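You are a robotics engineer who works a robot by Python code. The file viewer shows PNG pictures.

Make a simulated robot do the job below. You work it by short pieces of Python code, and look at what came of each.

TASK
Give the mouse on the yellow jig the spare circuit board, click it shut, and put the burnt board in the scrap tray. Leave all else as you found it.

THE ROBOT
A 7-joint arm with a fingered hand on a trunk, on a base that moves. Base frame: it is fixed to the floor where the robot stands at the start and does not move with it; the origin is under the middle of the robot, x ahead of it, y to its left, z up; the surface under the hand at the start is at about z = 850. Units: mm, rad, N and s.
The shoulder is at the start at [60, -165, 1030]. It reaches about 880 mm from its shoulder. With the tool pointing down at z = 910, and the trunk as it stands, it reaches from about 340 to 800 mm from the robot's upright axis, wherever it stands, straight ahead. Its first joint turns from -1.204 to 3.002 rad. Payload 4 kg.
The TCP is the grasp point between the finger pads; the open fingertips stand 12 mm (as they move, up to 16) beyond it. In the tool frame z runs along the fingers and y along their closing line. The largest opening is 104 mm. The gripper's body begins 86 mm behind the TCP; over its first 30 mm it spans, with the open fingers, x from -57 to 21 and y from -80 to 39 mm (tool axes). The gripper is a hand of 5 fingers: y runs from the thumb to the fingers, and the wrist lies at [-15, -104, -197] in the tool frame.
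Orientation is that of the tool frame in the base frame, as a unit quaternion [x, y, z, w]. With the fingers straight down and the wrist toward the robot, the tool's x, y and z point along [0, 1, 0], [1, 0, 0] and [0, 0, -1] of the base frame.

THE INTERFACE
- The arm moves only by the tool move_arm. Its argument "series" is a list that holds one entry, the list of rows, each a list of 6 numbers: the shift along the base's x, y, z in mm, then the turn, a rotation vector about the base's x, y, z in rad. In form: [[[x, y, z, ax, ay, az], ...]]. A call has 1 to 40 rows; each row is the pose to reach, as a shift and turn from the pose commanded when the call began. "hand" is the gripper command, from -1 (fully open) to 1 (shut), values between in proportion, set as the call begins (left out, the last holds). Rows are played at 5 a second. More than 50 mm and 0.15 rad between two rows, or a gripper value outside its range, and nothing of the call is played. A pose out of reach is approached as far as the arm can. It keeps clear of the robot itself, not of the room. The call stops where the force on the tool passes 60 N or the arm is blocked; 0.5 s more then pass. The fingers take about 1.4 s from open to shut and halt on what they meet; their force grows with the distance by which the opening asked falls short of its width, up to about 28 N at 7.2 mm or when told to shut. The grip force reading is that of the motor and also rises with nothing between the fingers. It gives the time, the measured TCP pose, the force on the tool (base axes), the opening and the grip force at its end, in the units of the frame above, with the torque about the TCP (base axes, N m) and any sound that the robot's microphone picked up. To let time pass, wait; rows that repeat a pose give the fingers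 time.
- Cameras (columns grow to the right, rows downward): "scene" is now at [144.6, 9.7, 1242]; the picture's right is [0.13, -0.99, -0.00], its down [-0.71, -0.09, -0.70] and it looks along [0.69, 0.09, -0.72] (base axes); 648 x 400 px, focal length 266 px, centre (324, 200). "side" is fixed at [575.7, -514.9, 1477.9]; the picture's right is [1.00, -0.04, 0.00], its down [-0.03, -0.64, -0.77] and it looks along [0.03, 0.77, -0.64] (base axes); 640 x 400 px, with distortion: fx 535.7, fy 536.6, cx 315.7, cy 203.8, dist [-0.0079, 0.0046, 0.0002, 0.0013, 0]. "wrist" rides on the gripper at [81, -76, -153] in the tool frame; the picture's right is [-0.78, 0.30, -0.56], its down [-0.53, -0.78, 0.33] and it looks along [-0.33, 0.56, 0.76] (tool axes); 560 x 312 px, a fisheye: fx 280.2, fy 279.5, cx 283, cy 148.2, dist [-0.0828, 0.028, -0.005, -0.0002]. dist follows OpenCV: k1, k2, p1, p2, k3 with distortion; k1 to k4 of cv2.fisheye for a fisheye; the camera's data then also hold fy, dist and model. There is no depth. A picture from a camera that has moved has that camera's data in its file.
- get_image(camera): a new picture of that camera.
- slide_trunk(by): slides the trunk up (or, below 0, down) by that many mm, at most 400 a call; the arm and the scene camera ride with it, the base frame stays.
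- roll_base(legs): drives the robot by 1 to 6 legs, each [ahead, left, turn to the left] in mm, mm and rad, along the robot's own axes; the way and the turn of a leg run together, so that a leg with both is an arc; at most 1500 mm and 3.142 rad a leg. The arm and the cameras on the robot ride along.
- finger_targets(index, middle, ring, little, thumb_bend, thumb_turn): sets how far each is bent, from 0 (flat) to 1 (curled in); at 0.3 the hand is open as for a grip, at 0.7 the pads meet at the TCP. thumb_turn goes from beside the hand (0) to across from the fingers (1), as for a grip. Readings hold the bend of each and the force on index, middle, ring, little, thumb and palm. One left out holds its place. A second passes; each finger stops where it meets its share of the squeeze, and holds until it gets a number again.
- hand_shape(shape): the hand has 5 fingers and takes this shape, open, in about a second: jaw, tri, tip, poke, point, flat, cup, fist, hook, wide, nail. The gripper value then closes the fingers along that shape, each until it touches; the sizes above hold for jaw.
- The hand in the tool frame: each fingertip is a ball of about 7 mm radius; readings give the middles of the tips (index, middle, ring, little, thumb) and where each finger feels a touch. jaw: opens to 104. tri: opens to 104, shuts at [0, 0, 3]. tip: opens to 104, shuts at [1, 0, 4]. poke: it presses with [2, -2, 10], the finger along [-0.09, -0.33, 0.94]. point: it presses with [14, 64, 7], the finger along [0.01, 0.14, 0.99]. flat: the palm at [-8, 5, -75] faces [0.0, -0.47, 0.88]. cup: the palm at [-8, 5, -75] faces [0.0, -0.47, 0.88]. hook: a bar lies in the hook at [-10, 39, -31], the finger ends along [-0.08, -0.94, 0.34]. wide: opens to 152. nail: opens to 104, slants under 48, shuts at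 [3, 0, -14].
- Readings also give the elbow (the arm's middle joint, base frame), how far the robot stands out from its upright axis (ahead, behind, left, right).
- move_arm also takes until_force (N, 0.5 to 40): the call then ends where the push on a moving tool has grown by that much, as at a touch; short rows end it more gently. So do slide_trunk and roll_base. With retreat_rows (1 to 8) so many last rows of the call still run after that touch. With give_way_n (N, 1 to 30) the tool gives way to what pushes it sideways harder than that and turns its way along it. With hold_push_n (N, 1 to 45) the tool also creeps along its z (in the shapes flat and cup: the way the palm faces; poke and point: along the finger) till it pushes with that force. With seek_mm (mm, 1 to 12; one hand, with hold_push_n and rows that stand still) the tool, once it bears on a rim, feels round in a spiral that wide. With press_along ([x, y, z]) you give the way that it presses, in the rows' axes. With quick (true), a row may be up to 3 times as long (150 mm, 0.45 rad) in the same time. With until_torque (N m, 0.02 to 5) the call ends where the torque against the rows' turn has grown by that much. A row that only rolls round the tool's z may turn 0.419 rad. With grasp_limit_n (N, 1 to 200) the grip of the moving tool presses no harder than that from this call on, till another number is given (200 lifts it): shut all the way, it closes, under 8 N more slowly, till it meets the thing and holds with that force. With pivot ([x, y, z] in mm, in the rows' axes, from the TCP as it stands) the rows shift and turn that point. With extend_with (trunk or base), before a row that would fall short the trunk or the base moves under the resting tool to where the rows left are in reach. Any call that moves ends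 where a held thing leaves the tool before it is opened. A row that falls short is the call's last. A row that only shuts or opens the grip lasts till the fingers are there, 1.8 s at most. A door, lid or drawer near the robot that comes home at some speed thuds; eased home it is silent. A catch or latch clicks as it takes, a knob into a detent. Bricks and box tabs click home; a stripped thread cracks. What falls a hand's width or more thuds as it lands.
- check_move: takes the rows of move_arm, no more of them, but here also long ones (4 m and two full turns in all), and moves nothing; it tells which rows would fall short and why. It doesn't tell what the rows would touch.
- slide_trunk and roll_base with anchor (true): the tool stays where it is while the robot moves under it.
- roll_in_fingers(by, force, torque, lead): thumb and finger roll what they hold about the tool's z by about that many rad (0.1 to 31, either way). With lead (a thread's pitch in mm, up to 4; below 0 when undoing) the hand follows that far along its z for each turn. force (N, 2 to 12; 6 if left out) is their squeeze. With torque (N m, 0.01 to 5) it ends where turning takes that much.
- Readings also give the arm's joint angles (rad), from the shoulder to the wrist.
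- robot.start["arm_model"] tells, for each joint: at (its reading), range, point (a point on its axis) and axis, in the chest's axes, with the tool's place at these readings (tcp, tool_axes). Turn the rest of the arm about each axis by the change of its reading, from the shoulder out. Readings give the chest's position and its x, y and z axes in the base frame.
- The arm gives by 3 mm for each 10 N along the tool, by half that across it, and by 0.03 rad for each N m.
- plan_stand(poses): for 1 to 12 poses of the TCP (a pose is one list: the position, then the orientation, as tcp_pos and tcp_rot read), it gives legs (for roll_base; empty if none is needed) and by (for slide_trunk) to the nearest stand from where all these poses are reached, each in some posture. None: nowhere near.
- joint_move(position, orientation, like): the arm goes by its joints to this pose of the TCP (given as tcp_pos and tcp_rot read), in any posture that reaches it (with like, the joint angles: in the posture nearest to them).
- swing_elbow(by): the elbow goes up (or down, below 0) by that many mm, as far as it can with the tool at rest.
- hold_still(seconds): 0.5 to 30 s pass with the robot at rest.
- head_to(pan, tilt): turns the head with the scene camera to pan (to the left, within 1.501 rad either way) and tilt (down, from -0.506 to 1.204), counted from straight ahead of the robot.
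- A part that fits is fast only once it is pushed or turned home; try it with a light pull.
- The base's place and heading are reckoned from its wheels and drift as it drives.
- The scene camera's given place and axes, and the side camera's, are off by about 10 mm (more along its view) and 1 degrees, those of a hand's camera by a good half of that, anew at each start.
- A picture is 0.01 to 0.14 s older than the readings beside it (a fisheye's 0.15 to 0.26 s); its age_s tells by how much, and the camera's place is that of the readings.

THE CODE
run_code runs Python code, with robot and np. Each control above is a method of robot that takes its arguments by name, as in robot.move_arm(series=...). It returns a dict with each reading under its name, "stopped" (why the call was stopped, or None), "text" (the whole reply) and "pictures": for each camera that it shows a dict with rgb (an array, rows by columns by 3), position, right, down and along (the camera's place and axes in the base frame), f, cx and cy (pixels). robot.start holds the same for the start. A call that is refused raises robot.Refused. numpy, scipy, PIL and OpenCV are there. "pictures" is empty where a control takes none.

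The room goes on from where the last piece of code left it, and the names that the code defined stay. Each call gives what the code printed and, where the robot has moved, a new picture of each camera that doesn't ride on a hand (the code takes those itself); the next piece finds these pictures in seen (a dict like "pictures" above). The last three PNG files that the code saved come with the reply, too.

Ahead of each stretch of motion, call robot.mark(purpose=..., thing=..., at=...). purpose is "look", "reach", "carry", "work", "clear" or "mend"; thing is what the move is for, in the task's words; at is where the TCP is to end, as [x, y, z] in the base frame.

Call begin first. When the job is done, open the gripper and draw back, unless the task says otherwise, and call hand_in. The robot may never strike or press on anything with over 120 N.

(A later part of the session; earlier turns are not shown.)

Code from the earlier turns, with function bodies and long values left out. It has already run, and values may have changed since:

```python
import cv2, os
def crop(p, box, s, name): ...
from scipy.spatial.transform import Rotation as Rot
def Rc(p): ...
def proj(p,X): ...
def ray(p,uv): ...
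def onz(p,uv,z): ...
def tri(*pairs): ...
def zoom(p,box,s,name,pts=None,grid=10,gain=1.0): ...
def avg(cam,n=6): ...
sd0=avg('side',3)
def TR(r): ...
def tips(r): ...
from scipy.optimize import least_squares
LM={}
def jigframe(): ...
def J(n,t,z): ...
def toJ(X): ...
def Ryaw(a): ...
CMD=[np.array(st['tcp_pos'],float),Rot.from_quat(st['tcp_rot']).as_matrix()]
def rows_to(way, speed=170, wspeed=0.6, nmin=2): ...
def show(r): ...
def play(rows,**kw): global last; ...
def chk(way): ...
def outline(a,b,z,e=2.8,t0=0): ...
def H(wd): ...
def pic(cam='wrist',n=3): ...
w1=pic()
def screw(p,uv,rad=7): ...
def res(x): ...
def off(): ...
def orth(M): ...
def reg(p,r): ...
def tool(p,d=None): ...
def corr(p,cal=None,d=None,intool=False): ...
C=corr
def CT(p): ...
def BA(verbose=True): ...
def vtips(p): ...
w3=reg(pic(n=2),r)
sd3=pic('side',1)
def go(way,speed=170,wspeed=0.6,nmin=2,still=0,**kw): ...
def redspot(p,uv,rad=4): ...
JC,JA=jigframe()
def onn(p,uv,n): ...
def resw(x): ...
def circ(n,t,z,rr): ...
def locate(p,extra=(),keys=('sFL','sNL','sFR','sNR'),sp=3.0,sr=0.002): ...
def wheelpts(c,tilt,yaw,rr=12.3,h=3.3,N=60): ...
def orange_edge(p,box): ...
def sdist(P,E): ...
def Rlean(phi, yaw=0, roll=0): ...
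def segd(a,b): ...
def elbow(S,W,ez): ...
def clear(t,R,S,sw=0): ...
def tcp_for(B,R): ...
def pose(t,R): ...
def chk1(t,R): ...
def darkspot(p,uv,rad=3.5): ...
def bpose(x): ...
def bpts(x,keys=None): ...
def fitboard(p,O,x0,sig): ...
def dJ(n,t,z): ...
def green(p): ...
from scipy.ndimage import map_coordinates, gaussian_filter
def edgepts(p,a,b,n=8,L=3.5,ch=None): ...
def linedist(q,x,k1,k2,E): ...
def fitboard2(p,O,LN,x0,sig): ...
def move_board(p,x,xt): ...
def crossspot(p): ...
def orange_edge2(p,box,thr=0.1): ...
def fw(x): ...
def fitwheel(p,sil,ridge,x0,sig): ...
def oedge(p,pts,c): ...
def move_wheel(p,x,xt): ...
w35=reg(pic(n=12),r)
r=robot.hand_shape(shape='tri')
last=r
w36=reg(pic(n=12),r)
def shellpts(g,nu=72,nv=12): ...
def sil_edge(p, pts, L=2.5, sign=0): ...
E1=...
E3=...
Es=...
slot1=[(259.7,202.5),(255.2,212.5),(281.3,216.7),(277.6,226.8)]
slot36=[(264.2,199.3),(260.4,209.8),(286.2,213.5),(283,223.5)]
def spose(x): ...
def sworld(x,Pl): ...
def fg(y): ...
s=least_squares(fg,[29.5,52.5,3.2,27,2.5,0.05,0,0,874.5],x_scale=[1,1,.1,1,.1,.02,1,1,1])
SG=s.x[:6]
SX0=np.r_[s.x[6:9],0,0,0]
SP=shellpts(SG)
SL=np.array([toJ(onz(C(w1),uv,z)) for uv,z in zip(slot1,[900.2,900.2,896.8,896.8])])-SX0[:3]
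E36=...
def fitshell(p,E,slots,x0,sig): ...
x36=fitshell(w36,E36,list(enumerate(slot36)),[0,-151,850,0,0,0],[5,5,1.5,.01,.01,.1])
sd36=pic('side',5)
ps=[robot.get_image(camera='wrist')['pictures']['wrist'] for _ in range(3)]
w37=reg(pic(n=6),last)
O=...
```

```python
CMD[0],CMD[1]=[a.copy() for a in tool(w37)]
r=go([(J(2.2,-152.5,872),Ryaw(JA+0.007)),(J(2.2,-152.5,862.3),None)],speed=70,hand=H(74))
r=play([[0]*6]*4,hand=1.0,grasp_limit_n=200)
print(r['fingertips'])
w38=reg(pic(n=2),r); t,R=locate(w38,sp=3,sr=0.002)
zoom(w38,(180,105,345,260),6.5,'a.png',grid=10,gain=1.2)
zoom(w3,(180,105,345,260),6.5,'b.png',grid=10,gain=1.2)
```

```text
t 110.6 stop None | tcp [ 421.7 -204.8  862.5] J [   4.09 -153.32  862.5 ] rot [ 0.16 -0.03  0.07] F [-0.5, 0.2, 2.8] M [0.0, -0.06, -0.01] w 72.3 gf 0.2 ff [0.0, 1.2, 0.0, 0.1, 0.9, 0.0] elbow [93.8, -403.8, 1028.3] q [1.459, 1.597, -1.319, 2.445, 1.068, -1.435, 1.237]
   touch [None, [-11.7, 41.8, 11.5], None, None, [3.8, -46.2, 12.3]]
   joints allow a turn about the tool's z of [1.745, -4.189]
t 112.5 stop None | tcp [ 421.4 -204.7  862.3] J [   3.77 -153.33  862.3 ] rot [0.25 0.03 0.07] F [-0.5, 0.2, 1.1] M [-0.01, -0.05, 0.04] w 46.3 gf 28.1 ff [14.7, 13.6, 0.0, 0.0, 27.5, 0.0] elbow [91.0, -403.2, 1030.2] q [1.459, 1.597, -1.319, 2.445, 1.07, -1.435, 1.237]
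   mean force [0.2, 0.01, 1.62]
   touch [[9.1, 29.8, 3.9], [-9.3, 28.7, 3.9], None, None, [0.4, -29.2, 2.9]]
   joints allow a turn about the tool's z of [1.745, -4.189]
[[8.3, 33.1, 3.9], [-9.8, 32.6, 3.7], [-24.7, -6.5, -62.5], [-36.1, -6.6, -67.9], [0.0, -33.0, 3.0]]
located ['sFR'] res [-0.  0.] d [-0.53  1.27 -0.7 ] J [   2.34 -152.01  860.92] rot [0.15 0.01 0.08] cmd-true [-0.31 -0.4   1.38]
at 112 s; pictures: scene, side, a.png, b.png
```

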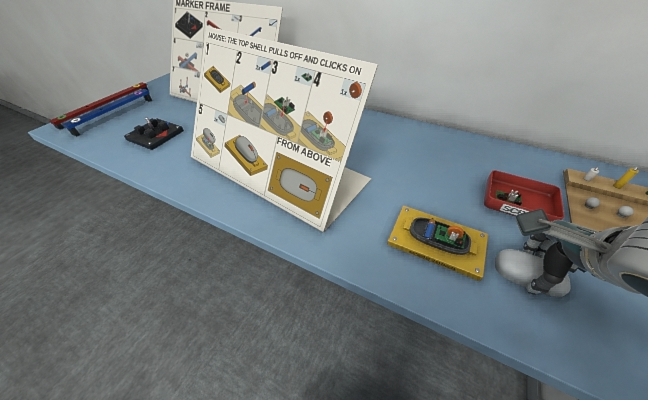

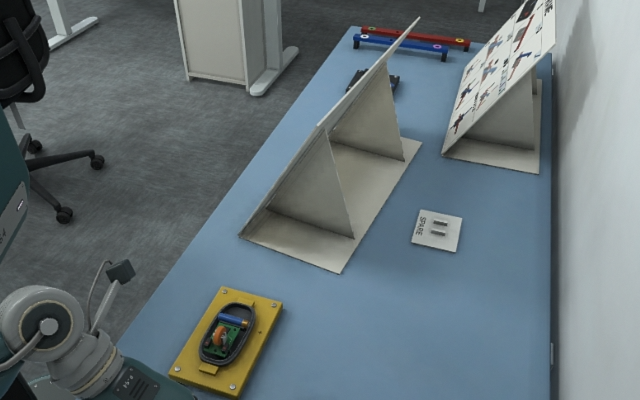

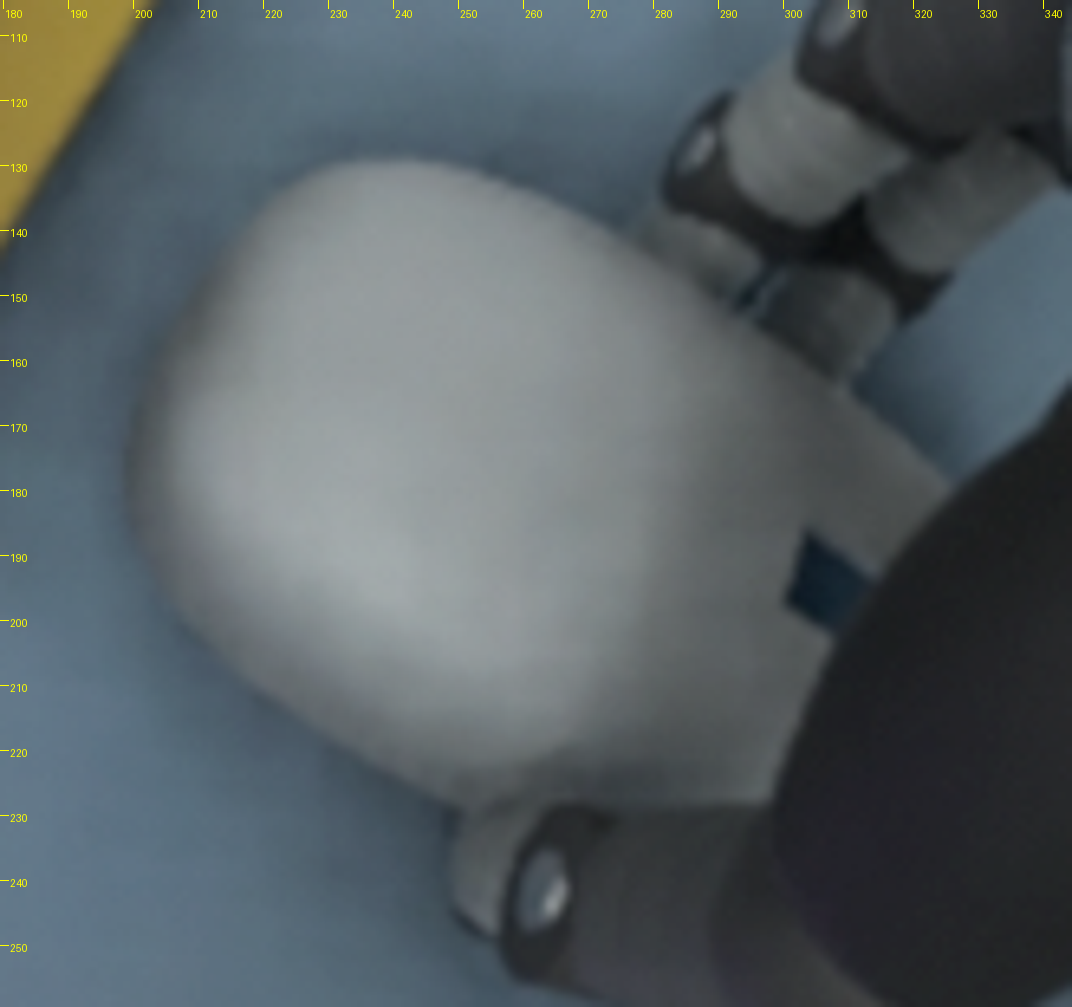

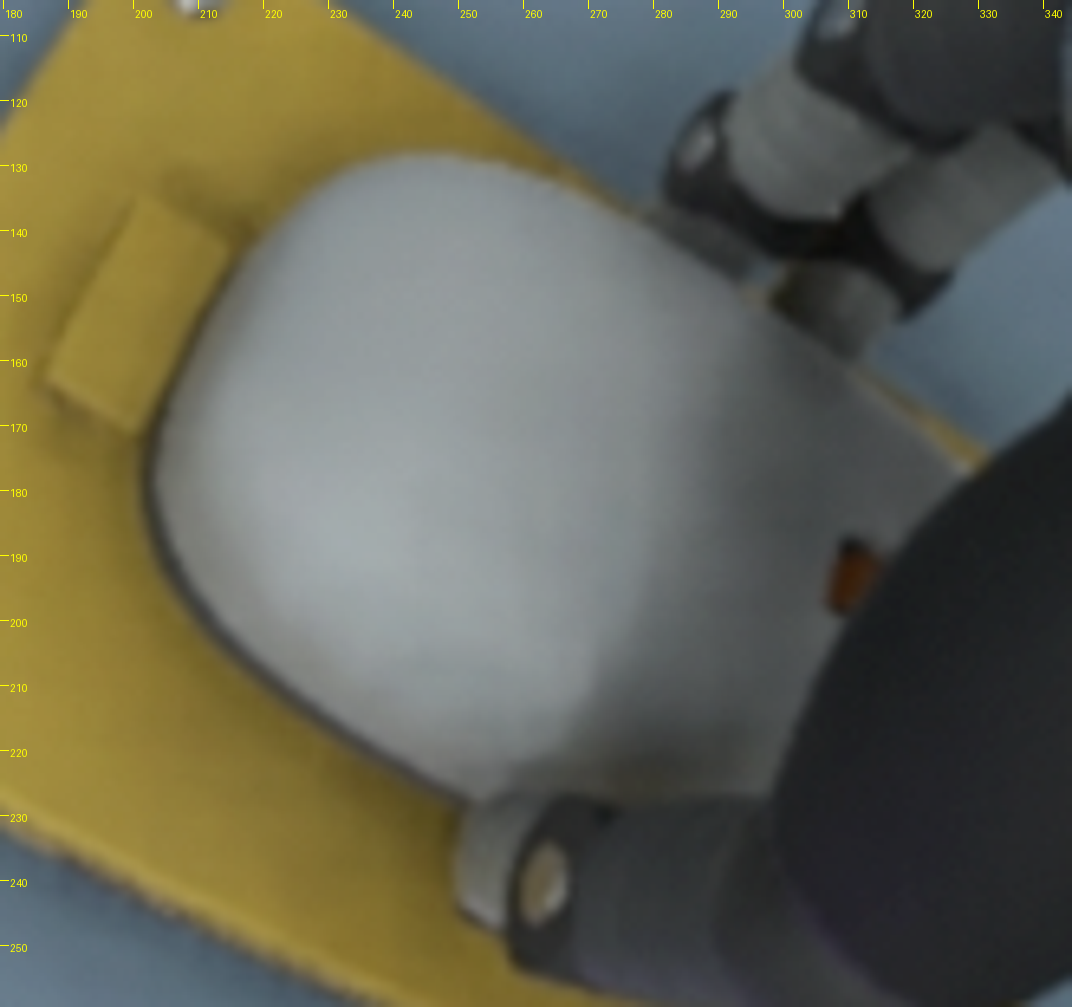

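```python
CMD[0],CMD[1]=[a.copy() for a in tool(w38)]
c=toJ(CMD[0])
robot.mark(purpose='carry',thing='top shell of the mouse',at=J(0,0,885).round(0).tolist())
r=go([(J(c[0],c[1]+3,895),None),(J(1,-110,933),None),(J(0,-25,937),Ryaw(JA)),(J(0,0,920),None)],speed=125,still=2)
print(r['fingertips'])
w39=reg(pic(n=5),r); t,R=locate(w39,sp=3,sr=0.002)
sd39=pic('side',2); sc39=pic('scene',3)
zoom(w39,(180,105,345,260),6.5,'a.png',grid=10,gain=1.2)
zoom(sd39,(180,275,275,375),10,'b.png',grid=10,gain=1.3)
zoom(sc39,(395,195,495,275),11,'c.png',grid=10,gain=1.2)
```

```text
t 115.0 stop None | tcp [473.1 -62.6 920.8] J [ -0.    -2.17 920.8 ] rot [ 0.25  0.03 -0.02] F [-0.9, -0.5, 0.4] M [0.01, 0.05, -0.02] w 46.2 gf 28.3 ff [13.7, 13.3, 0.0, 0.0, 27.0, 0.0] elbow [284.3, -336.4, 1047.7] q [1.662, 0.983, -1.316, 2.307, 1.171, -1.833, 1.571]
   mean force [-0.36, 0.08, -0.21]
   touch [[8.3, 29.1, 3.9], [-9.1, 29.5, 3.7], None, None, [-0.3, -28.0, 2.9]]
   joints allow a turn about the tool's z of [1.92, -4.363]
[[8.3, 33.1, 3.9], [-9.8, 32.6, 3.7], [-26.4, -5.1, -65.1], [-37.4, -6.8, -71.7], [0.0, -33.0, 3.0]]
located ['sFL', 'sNL', 'sNR'] res [-0.   0.1 -0.1 -0.   0.1 -0.1] d [ 1.27  1.68 -0.26] J [  1.02   0.04 920.  ] rot [ 0.16 -0.    0.06] cmd-true [-0.96  0.34  0.  ]
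at 115 s; pictures: scene, side, a.png, b.png, c.png
```

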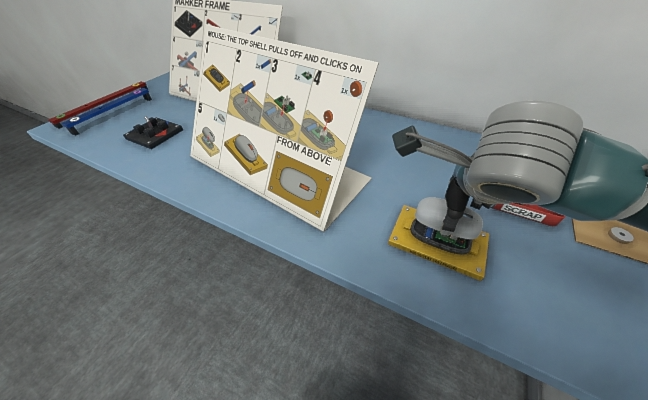

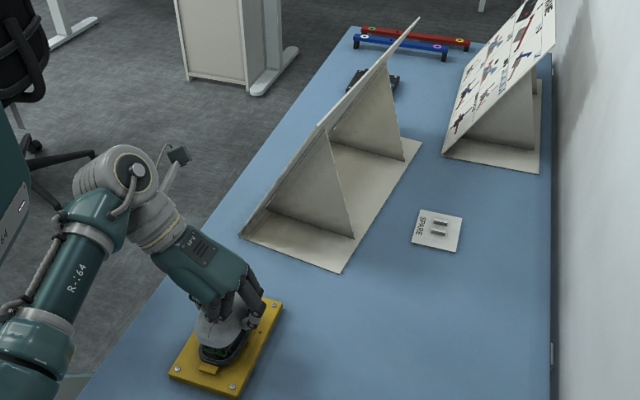

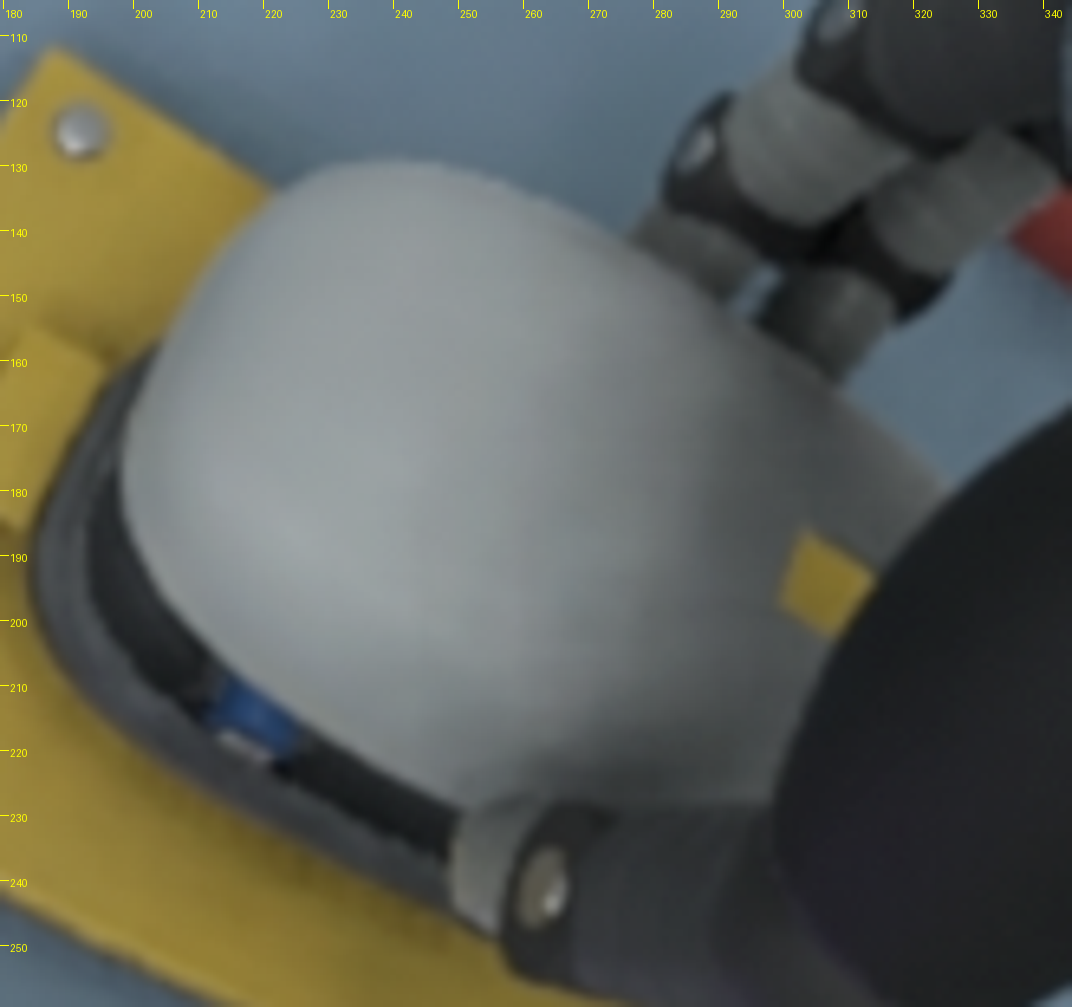

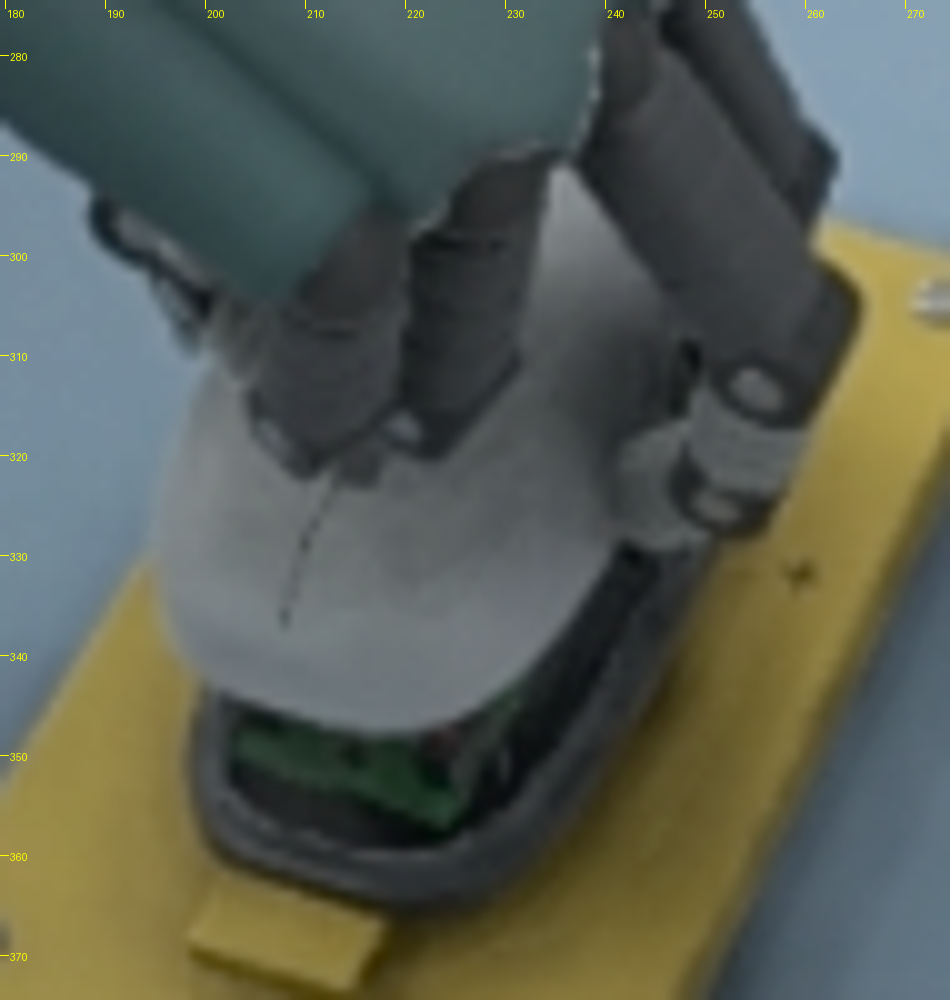

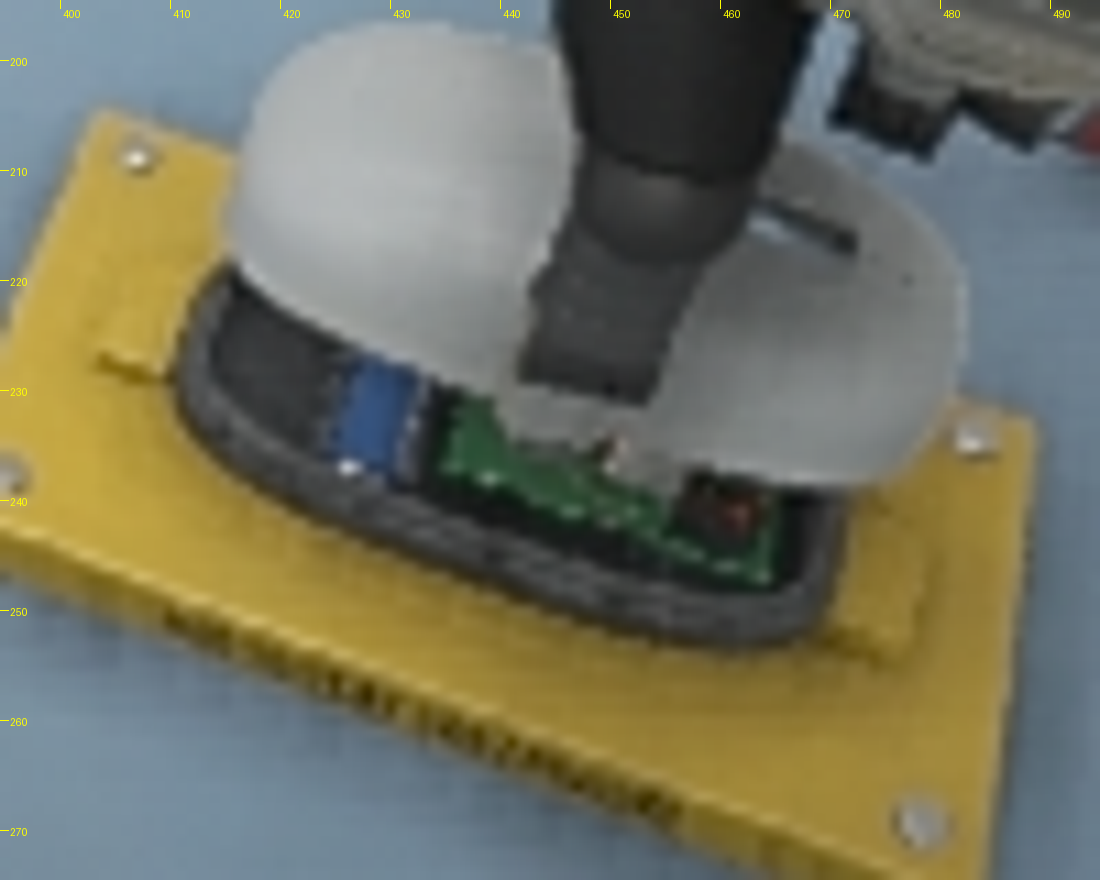

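```python
def fitshell2(views,slots,x0,sig):
    x0=np.array(x0,float); Q=[(C(p),E,s) for p,E,s in views]
    def f(x):
        X=sworld(x,SP)
        return np.r_[np.concatenate([sdist(proj(q,X),E)/s for q,E,s in Q]+[(proj(Q[0][0],sworld(x,SL[i:i+1]))[0]-uv)/0.6 for i,uv in slots]),(x-x0)/sig]
    s=least_squares(f,x0,x_scale=[1,1,1,.02,.02,.02],loss='soft_l1'); cov=np.linalg.inv(s.jac.T@s.jac); sd_=np.sqrt(np.diag(cov))
    print('shell',s.x[:3],np.degrees(s.x[3:]),'sd',sd_[:3],np.degrees(sd_[3:]),'res',(s.fun[:-6]*.5).round(1)); return s.x
E39=np.vstack([sil_edge(w39,[(246,227),(236,221.5),(228,217),(208,200.7),(202,192),(198.7,182),(199,171),(202.5,161),(208,150),(215,140),(220,135.3)]),
  sil_edge(w39,[(226,131.7),(233,129.3),(241,128.7),(250,130),(260,133.5),(270,138.3)],sign=1)])
Es39=np.vstack([sil_edge(sd39,[(240,330.5),(236,337),(231,342.3),(225,346),(217,347.7),(209,346.3),(202,343.6)],L=2,sign=1),sil_edge(sd39,[(198.7,340.8),(196.3,336.3),(195,331.5)],L=2)])
x39=fitshell2([(w39,E39,.4),(sd39,Es39,.4)],[(0,(303.3,185.7)),(1,(299,197))],[0,0,toJ(t)[2]-11.5,0,0,0],[5,5,1.5,.05,.05,.1])
Es3=np.vstack([sil_edge(sd3,[(240,348),(236,354),(229,361.3),(220,364),(211,362.5),(202,358.5)],L=2,sign=1),sil_edge(sd3,[(199,355.5),(197.3,351),(196.7,345)],L=2)])
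x3=fitshell2([(w3,E3,.4),(sd3,Es3,.4)],[(0,(310.3,186.8)),(1,(306.3,197.5))],[0,0,873.75,0,0,0],[5,5,1.5,.05,.05,.1])
print(toJ(t)-x39[:3],toJ(tool(w3)[0])-x3[:3])
zoom(w39,(180,105,345,260),6.5,'a.png',grid=10,gain=1.2,pts=np.vstack([proj(C(w39),sworld(x39,SP[:72])),proj(C(w39),sworld(x39,SL))]))
zoom(sd39,(180,275,275,375),10,'b.png',grid=10,gain=1.3,pts=np.vstack([proj(C(sd39),sworld(x39,SP[:72])),proj(C(sd39),sworld(x3,SP[:72]))]))
```

```text
shell [  2.25   0.51 908.45] [-0.7  -1.08  0.2 ] sd [0.3  0.16 0.32] [0.6  1.09 0.47] res [ 0.   0.2 -0.2 -0.2 -0.3  0.   0.   0.1  0.2  0.3  0.1 -0.3 -0.4 -0.5 -0.2  0.1  0.9 -0.1 -0.  -0.  -0.   0.  -0.  -0.3  0.1  0.2 -0.9  0.2 -0.9 -0.1  0.2]
shell [  0.34  -0.31 873.48] [-0.07 -1.2   0.13] sd [0.32 0.2  0.35] [0.74 1.05 0.46] res [-0.  -0.1 -0.2 -0.2 -0.1  0.5 -0.1 -0.  -0.2  0.1 -0.1 -0.1 -0.1 -0.1 -0.2 -0.1  0.   0.4 -0.2 -0.6 -0.8 -0.3 -0.1  0.3 -1.8 -0.3 -0. ]
[-1.23 -0.48 11.55] [-1.73  1.98  7.79]
at 115 s; pictures: a.png, b.png
```

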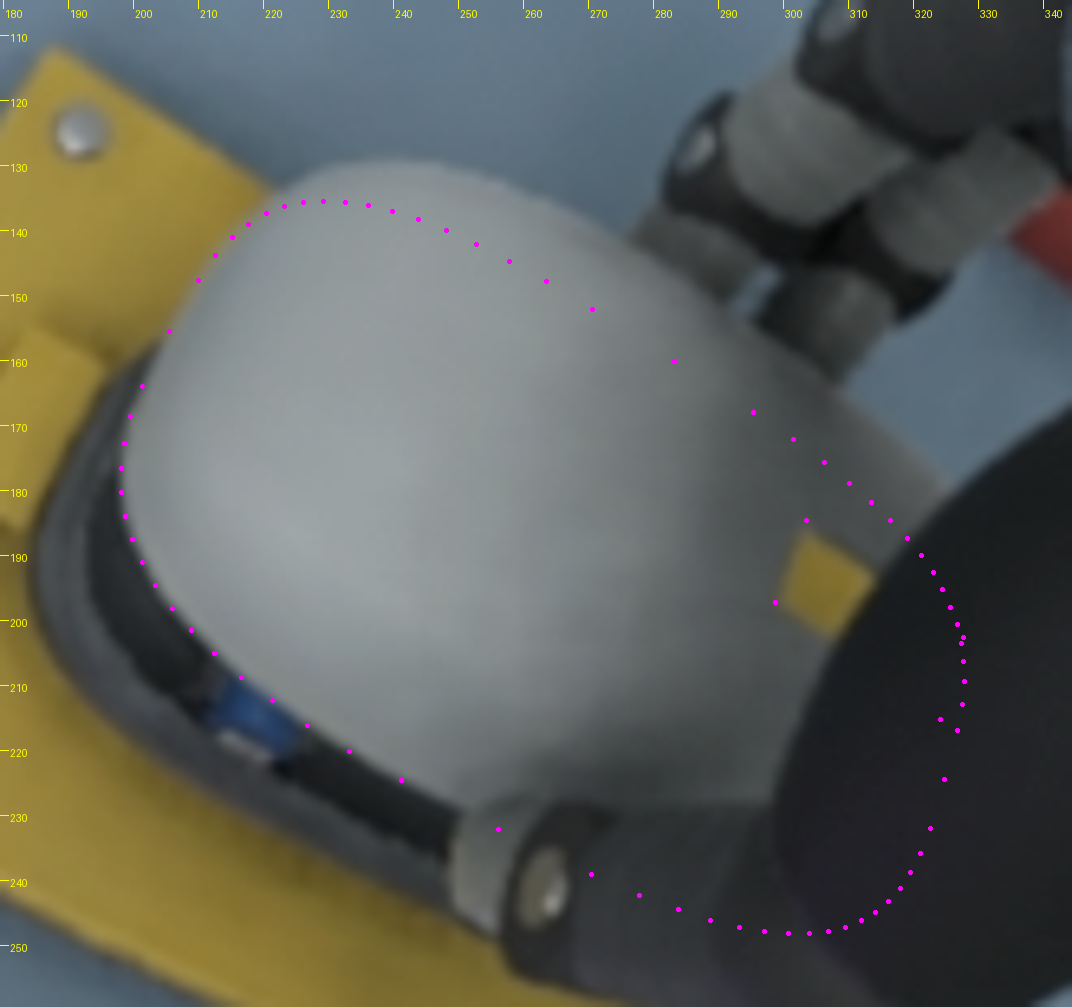

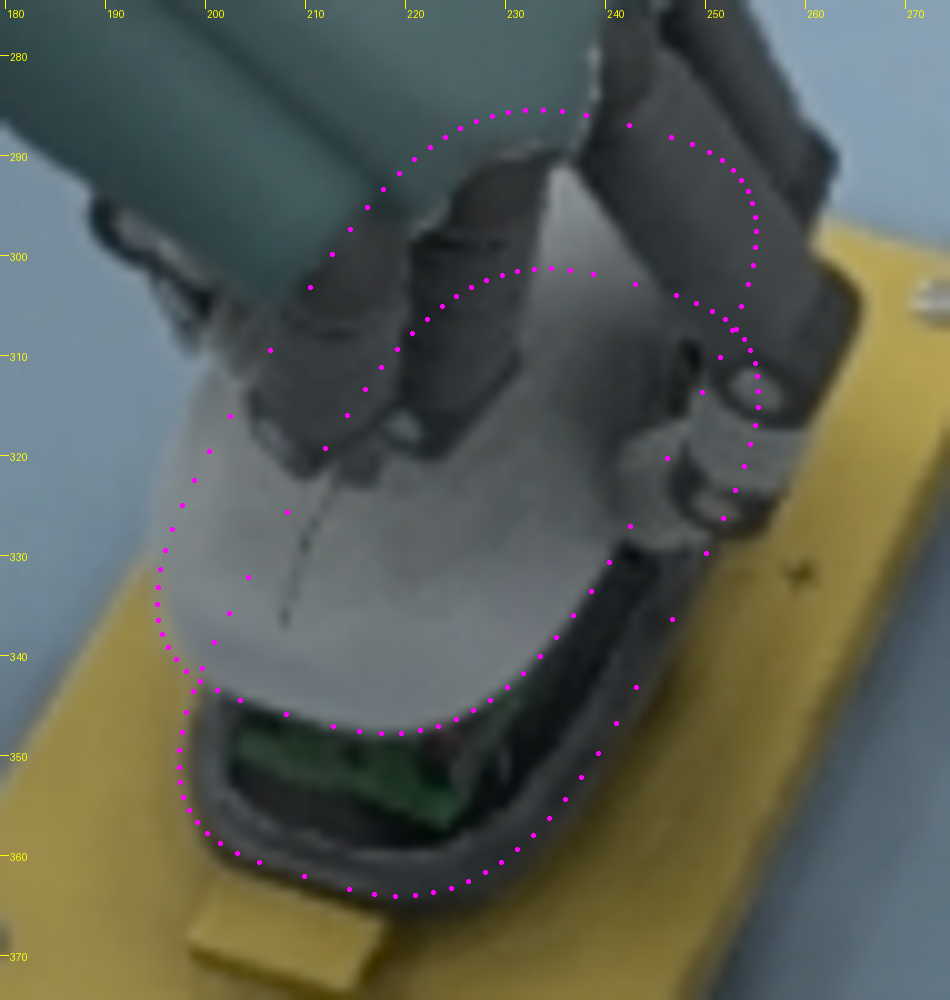

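```python
def move_shell(p,x,xt):
    t,R=tool(p); o,Rb=spose(x); o2,Rb2=spose(np.array(xt,float)); D=Rb2@Rb.T
    return o2+D@(t-o), D@R
XS=np.r_[0.3,-0.35,882,np.radians([-0.2,-1.15,0.15])]
tt,Rt=move_shell(w39,x39,XS)
CMD[0],CMD[1]=[a.copy() for a in tool(w39)]
r=go([(tt+[0,0,19],Rt),(tt,Rt)],speed=25,still=2,until_force=3)
w40=reg(pic(n=5),r); t,R=locate(w40,sp=3,sr=0.002); print(toJ(tt))
sd40=pic('side',2)
zoom(w40,(180,105,345,260),6.5,'a.png',grid=10,gain=1.2)
zoom(sd40,(180,285,275,375),10,'b.png',grid=10,gain=1.5,pts=proj(C(sd40),sworld(XS,SP[:72])))
```

```text
t 117.0 stop None | tcp [471.8 -64.7 893.3] J [ -0.45  -4.6  893.3 ] rot [ 0.25  0.03 -0.02] F [0.2, -0.3, 1.4] M [0.01, 0.0, 0.02] w 45.5 gf 27.6 ff [13.4, 14.1, 0.0, 0.0, 27.4, 0.0] elbow [281.4, -337.6, 1034.9] q [1.604, 0.998, -1.346, 2.342, 1.103, -1.801, 1.597]
   mean force [0.2, -0.22, 0.07]
   touch [[7.6, 29.0, 3.9], [-8.2, 28.7, 3.6], None, None, [-1.2, -28.6, 3.4]]
   joints allow a turn about the tool's z of [1.745, -4.363]
located ['sNR'] res [-0. -0.] d [ 0.59  1.67 -1.42] J [ -1.3   -2.21 891.8 ] rot [ 0.17 -0.04  0.01] cmd-true [0.8  1.06 1.75]
[ -0.94  -0.93 893.54]
at 117 s; pictures: scene, side, a.png, b.png
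```

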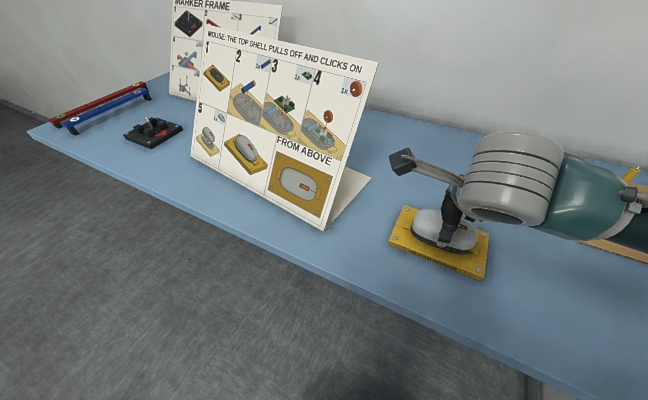

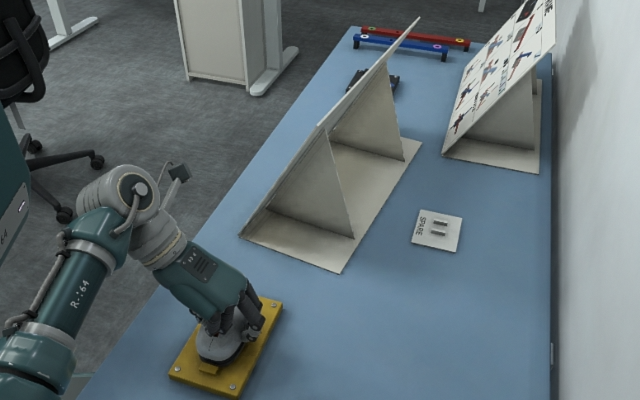

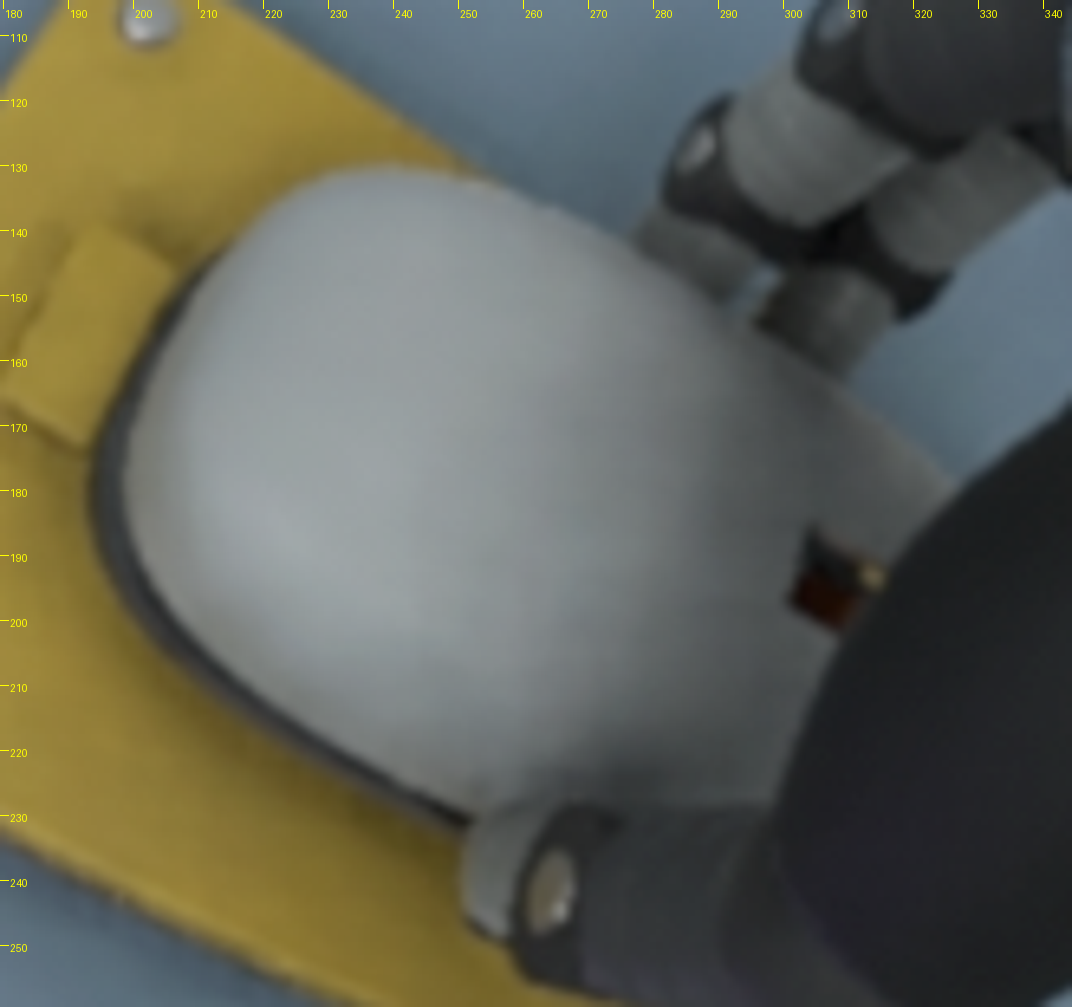

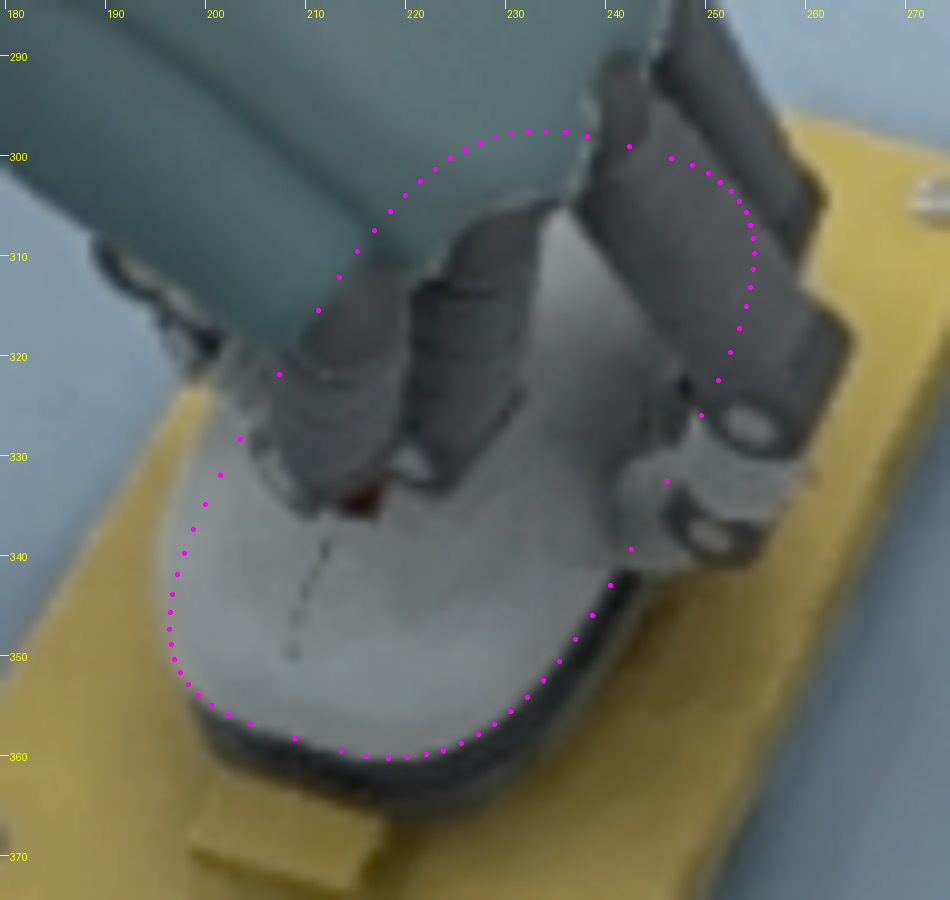

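```python
def locate_all(p,**kw):
    for i in range(2):
        O=[]
        for k in ('sFL','sNL','sNR'):
            uv=proj(C(p),LM[k])[0]; rad=280*3.6/np.linalg.norm(C(p)['position']-LM[k])+3
            O.append((k,screw(p,uv,rad)))
        out=locate(p,O,keys=(),sp=3,sr=0.002)
    return out
t,R=locate_all(w40)
E40=np.vstack([sil_edge(w40,[(246,227.5),(236,222),(228,217.3),(216,209),(208,201),(202,192),(198.7,182),(199.3,171),(202.5,161),(208,150),(215,141),(220,136),(226,132.3),(233,130),(241,129.7),(250,131.3)])])
Es40=np.vstack([sil_edge(sd40,[(240,344),(236,350.3),(231,355.5),(225,359),(217,360.3),(209,358.5),(202,355.7)],L=2,sign=1),sil_edge(sd40,[(198,353),(196,349),(195,343)],L=2)])
x40=fitshell2([(w40,E40,.4),(sd40,Es40,.4)],[(0,(304.3,184.8)),(1,(300.2,197))],[0,0,toJ(t)[2]-11.5,0,0,0],[5,5,1.0,.05,.05,.1])
print(toJ(t)-x40[:3])
```

```text
located ['sFL', 'sNL', 'sNR'] res [ 0.  -0.1 -0.   0.1 -0.  -0.1] d [ 0.62  2.91 -0.18] J [ -1.73  -1.04 893.04] rot [ 0.17 -0.06  0.06] cmd-true [ 0.77 -0.19  0.5 ]
located ['sFL', 'sNL', 'sNR'] res [ 0.  -0.1 -0.   0.1 -0.  -0.1] d [ 0.62  2.91 -0.18] J [ -1.73  -1.04 893.04] rot [ 0.17 -0.06  0.06] cmd-true [ 0.77 -0.19  0.5 ]
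shell [ -0.63  -1.08 881.71] [-1.07 -0.2   1.25] sd [0.3  0.17 0.33] [0.63 1.07 0.42] res [-0.  -0.2 -0.1 -0.1 -0.1 -0.1 -0.2  0.2  0.6  0.2 -0.3  0.1  0.  -0.3 -0.1 -0.5 -0.1 -0.  -0.1 -0.   0.1 -0.1 -0.1 -0.5 -0.2 -0.  -0.1 -0.5 -0.3 -0.1]
[-1.1   0.04 11.33]
at 117 s; pictures: none, as the robot has not moved
```

```python
XS=np.r_[0.3,-0.35,880.7,np.radians([-0.2,-0.7,0.15])]
tt,Rt=move_shell(w40,x40,XS)
CMD[0],CMD[1]=[a.copy() for a in tool(w40)]
dr=Rot.from_matrix(Rt@CMD[1].T).as_rotvec(); dp=tt-CMD[0]
rows=[np.r_[dp,dr]]+[np.r_[dp+[0,0,-z],dr] for z in [0.8,1.6,2.4,3.2,4,4.7,5.4,6.1,6.8,7.5,8.2,8.9]]
robot.mark(purpose='work',thing='top shell of the mouse',at=(tt+[0,0,-7.2]).round(0).tolist())
r=play(rows,until_force=4)
w41=reg(pic(n=3),r); t,R=locate_all(w41)
sd41=pic('side',2)
zoom(w41,(180,105,345,260),6.5,'a.png',grid=10,gain=1.2)
zoom(sd41,(180,285,275,375),10,'b.png',grid=10,gain=1.5,pts=proj(C(sd41),sworld(x3,SP[:72])))
```

```text
t 119.8 stop None | tcp [473.7 -63.4 886.3] J [  0.85  -2.69 886.3 ] rot [ 1.03 -1.1  -1.01] F [-3.1, -1.0, 1.3] M [0.0, 0.06, 0.01] w 45.5 gf 28.0 ff [13.5, 13.3, 0.1, 0.1, 28.7, 0.0] elbow [278.8, -342.0, 1029.8] q [1.578, 1.009, -1.353, 2.353, 1.065, -1.78, 1.625]
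   touch [[7.9, 29.4, 4.4], [-8.8, 28.7, 4.1], None, None, [-0.4, -28.7, 2.5]]
   joints allow a turn about the tool's z of [1.396, -4.363]
located ['sFL', 'sNL', 'sNR'] res [ 0.1 -0.1 -0.   0.1 -0.  -0.1] d [ 0.16  2.42 -0.96] J [ -0.14  -0.45 885.06] rot [ 1.05 -1.13 -0.96] cmd-true [-0.71  0.27 -1.95]
located ['sFL', 'sNL', 'sNR'] res [ 0.1 -0.1 -0.   0.1 -0.1 -0.1] d [ 0.21  2.4  -1.13] J [ -0.09  -0.45 884.9 ] rot [ 1.06 -1.14 -0.96] cmd-true [-0.76  0.29 -1.78]
at 120 s; pictures: scene, side, a.png, b.png
```

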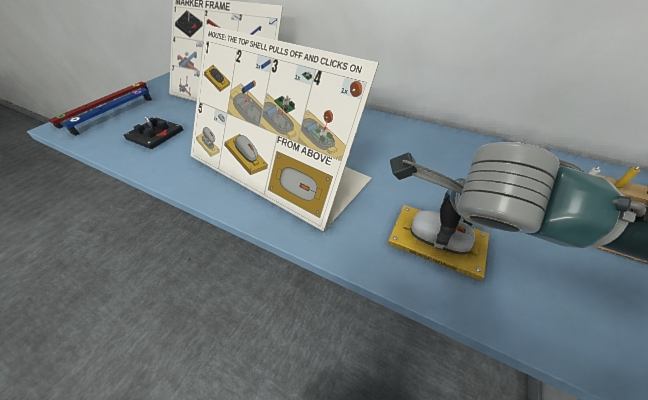

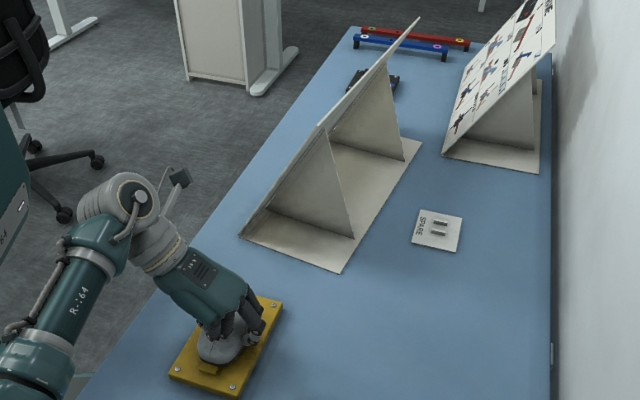

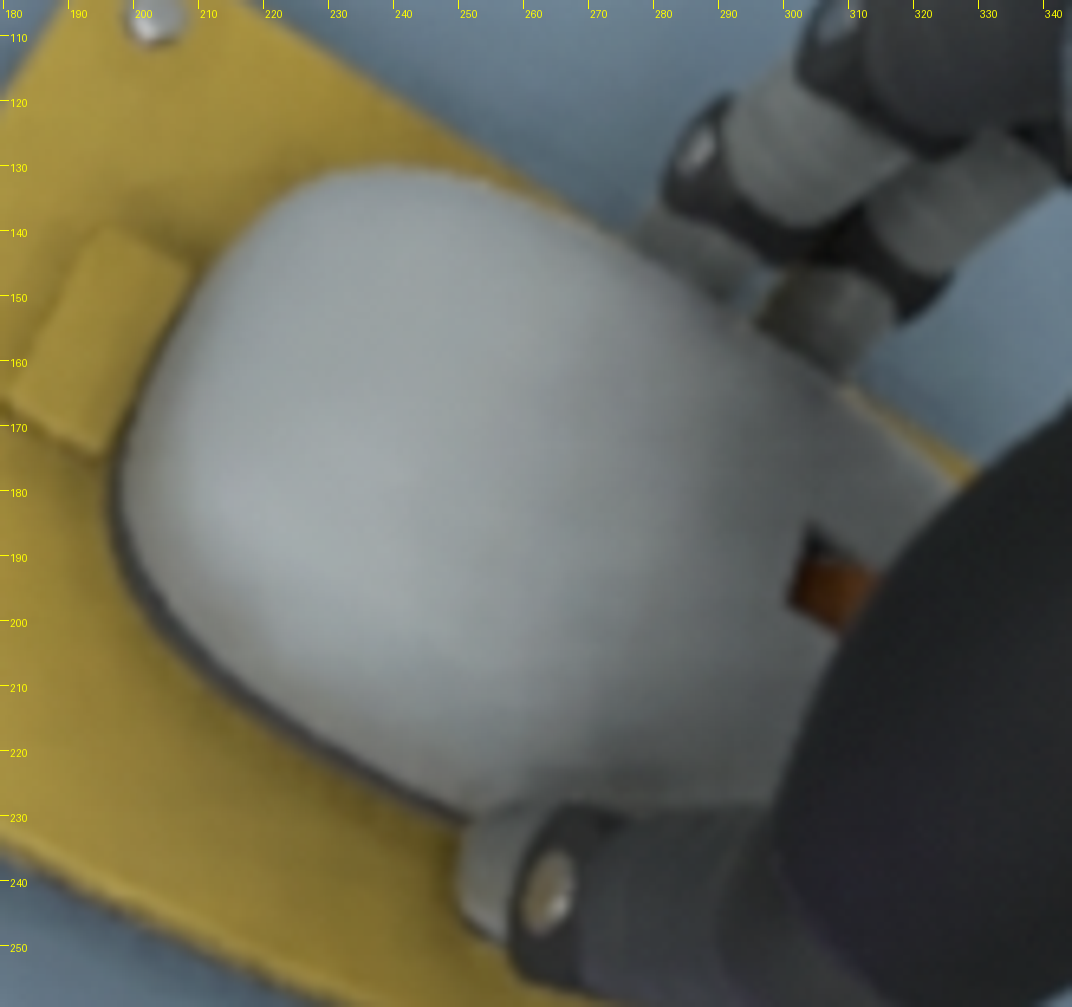

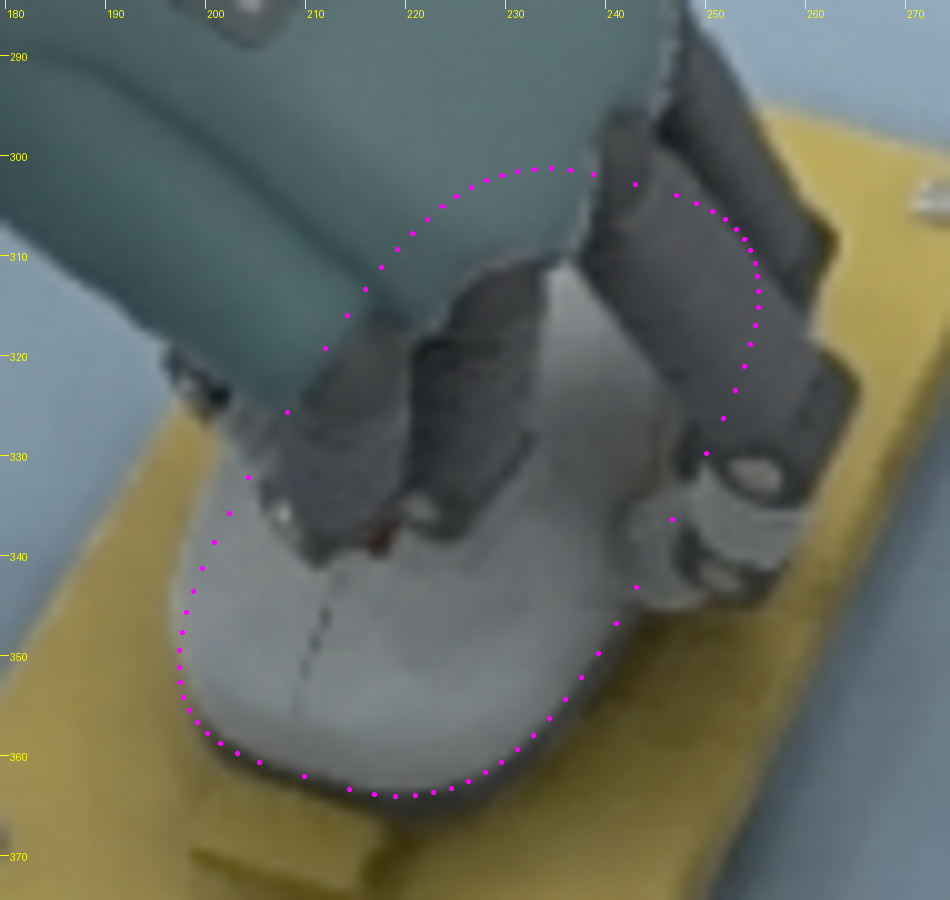

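```python
rows=[np.r_[dJ(-0.3,0,-z),0,0,0] for z in [0.8,1.6,2.4,3.2,4,4.8,5.6,6.2,6.2]]
r=play(rows,until_force=18); print(r['text'])
w42=reg(pic(n=2),r); t,R=locate_all(w42)
sd42=pic('side',1)
zoom(w42,(180,105,345,260),6.5,'a.png',grid=10,gain=1.2)
zoom(sd42,(180,285,275,375),10,'b.png',grid=10,gain=1.5,pts=proj(C(sd42),sworld(x3,SP[:72])))
```

```text
t 121.8 stop None | tcp [472.5 -62.7 883.6] J [ -0.52  -2.48 883.6 ] rot [ 1.16 -1.29 -1.01] F [-0.5, -2.5, 13.7] M [0.0, 0.08, 0.06] w 45.9 gf 28.2 ff [13.9, 14.4, 0.0, 0.1, 28.4, 0.0] elbow [277.4, -341.7, 1031.4] q [1.569, 1.011, -1.354, 2.354, 1.054, -1.777, 1.628]
   touch [[7.7, 29.7, 4.6], [-8.7, 29.5, 2.8], None, None, [-0.6, -29.0, 2.2]]
   joints allow a turn about the tool's z of [1.396, -4.363]
   heard snap
clock: 121.8
tcp_pos: [472.5, -62.7, 883.6]
tcp_rot: [0.831, 0.556, 0.015, -0.002]
force: [-0.5, -2.5, 13.7]
moment: [0.0, 0.08, 0.06]
grip_width: 45.9
grip_force: 28.2
shape: tri
bend: [0.5, 0.5, 1.0, 1.0, 0.55, 1.0]
finger forces: [13.9, 14.4, 0.0, 0.1, 28.4, 0.0]
fingertips: [[8.3, 33.1, 3.9], [-9.1, 33.1, 2.9], [-26.5, -4.8, -65.6], [-37.4, -6.8, -71.7], [-1.3, -32.8, 2.7]]
touch: [[7.7, 29.7, 4.6], [-8.7, 29.5, 2.8], -, -, [-0.6, -29.0, 2.2]]
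joint angles: [1.569, 1.011, -1.354, 2.354, 1.054, -1.777, 1.628]
elbow: [277.4, -341.7, 1031.4]
joints allow a turn about the tool's z of: [1.396, -4.363]
trunk travel left (down, up): [-521.0, 389.0]
robot x, y, heading: [23.5, 100.6, -0.003]
stands out: [512.0, 240.0, 240.0, 513.0]
chest position: [23.0, 98.1, 1024.4]
chest axes: [[1.0, -0.0032, -0.0005], [0.0032, 1.0, 0.0028], [0.0005, -0.0028, 1.0]]
head pan, tilt: [0.129, 0.796]
heard: snap
located ['sFL', 'sNL', 'sNR'] res [ 0.1 -0.2 -0.   0.2 -0.1 -0.1] d [ 0.82  2.21 -0.47] J [ -0.46  -0.38 882.58] rot [ 1.22 -1.41 -0.98] cmd-true [-0.72  0.2  -5.66]
located ['sFL', 'sNL', 'sNR'] res [ 0.2 -0.3  0.   0.3 -0.3 -0. ] d [ 0.94  2.16 -1.08] J [ -0.33  -0.38 881.97] rot [ 1.26 -1.47 -1.01] cmd-true [-0.84  0.25 -5.05]
at 122 s; pictures: scene, side, a.png, b.png
```

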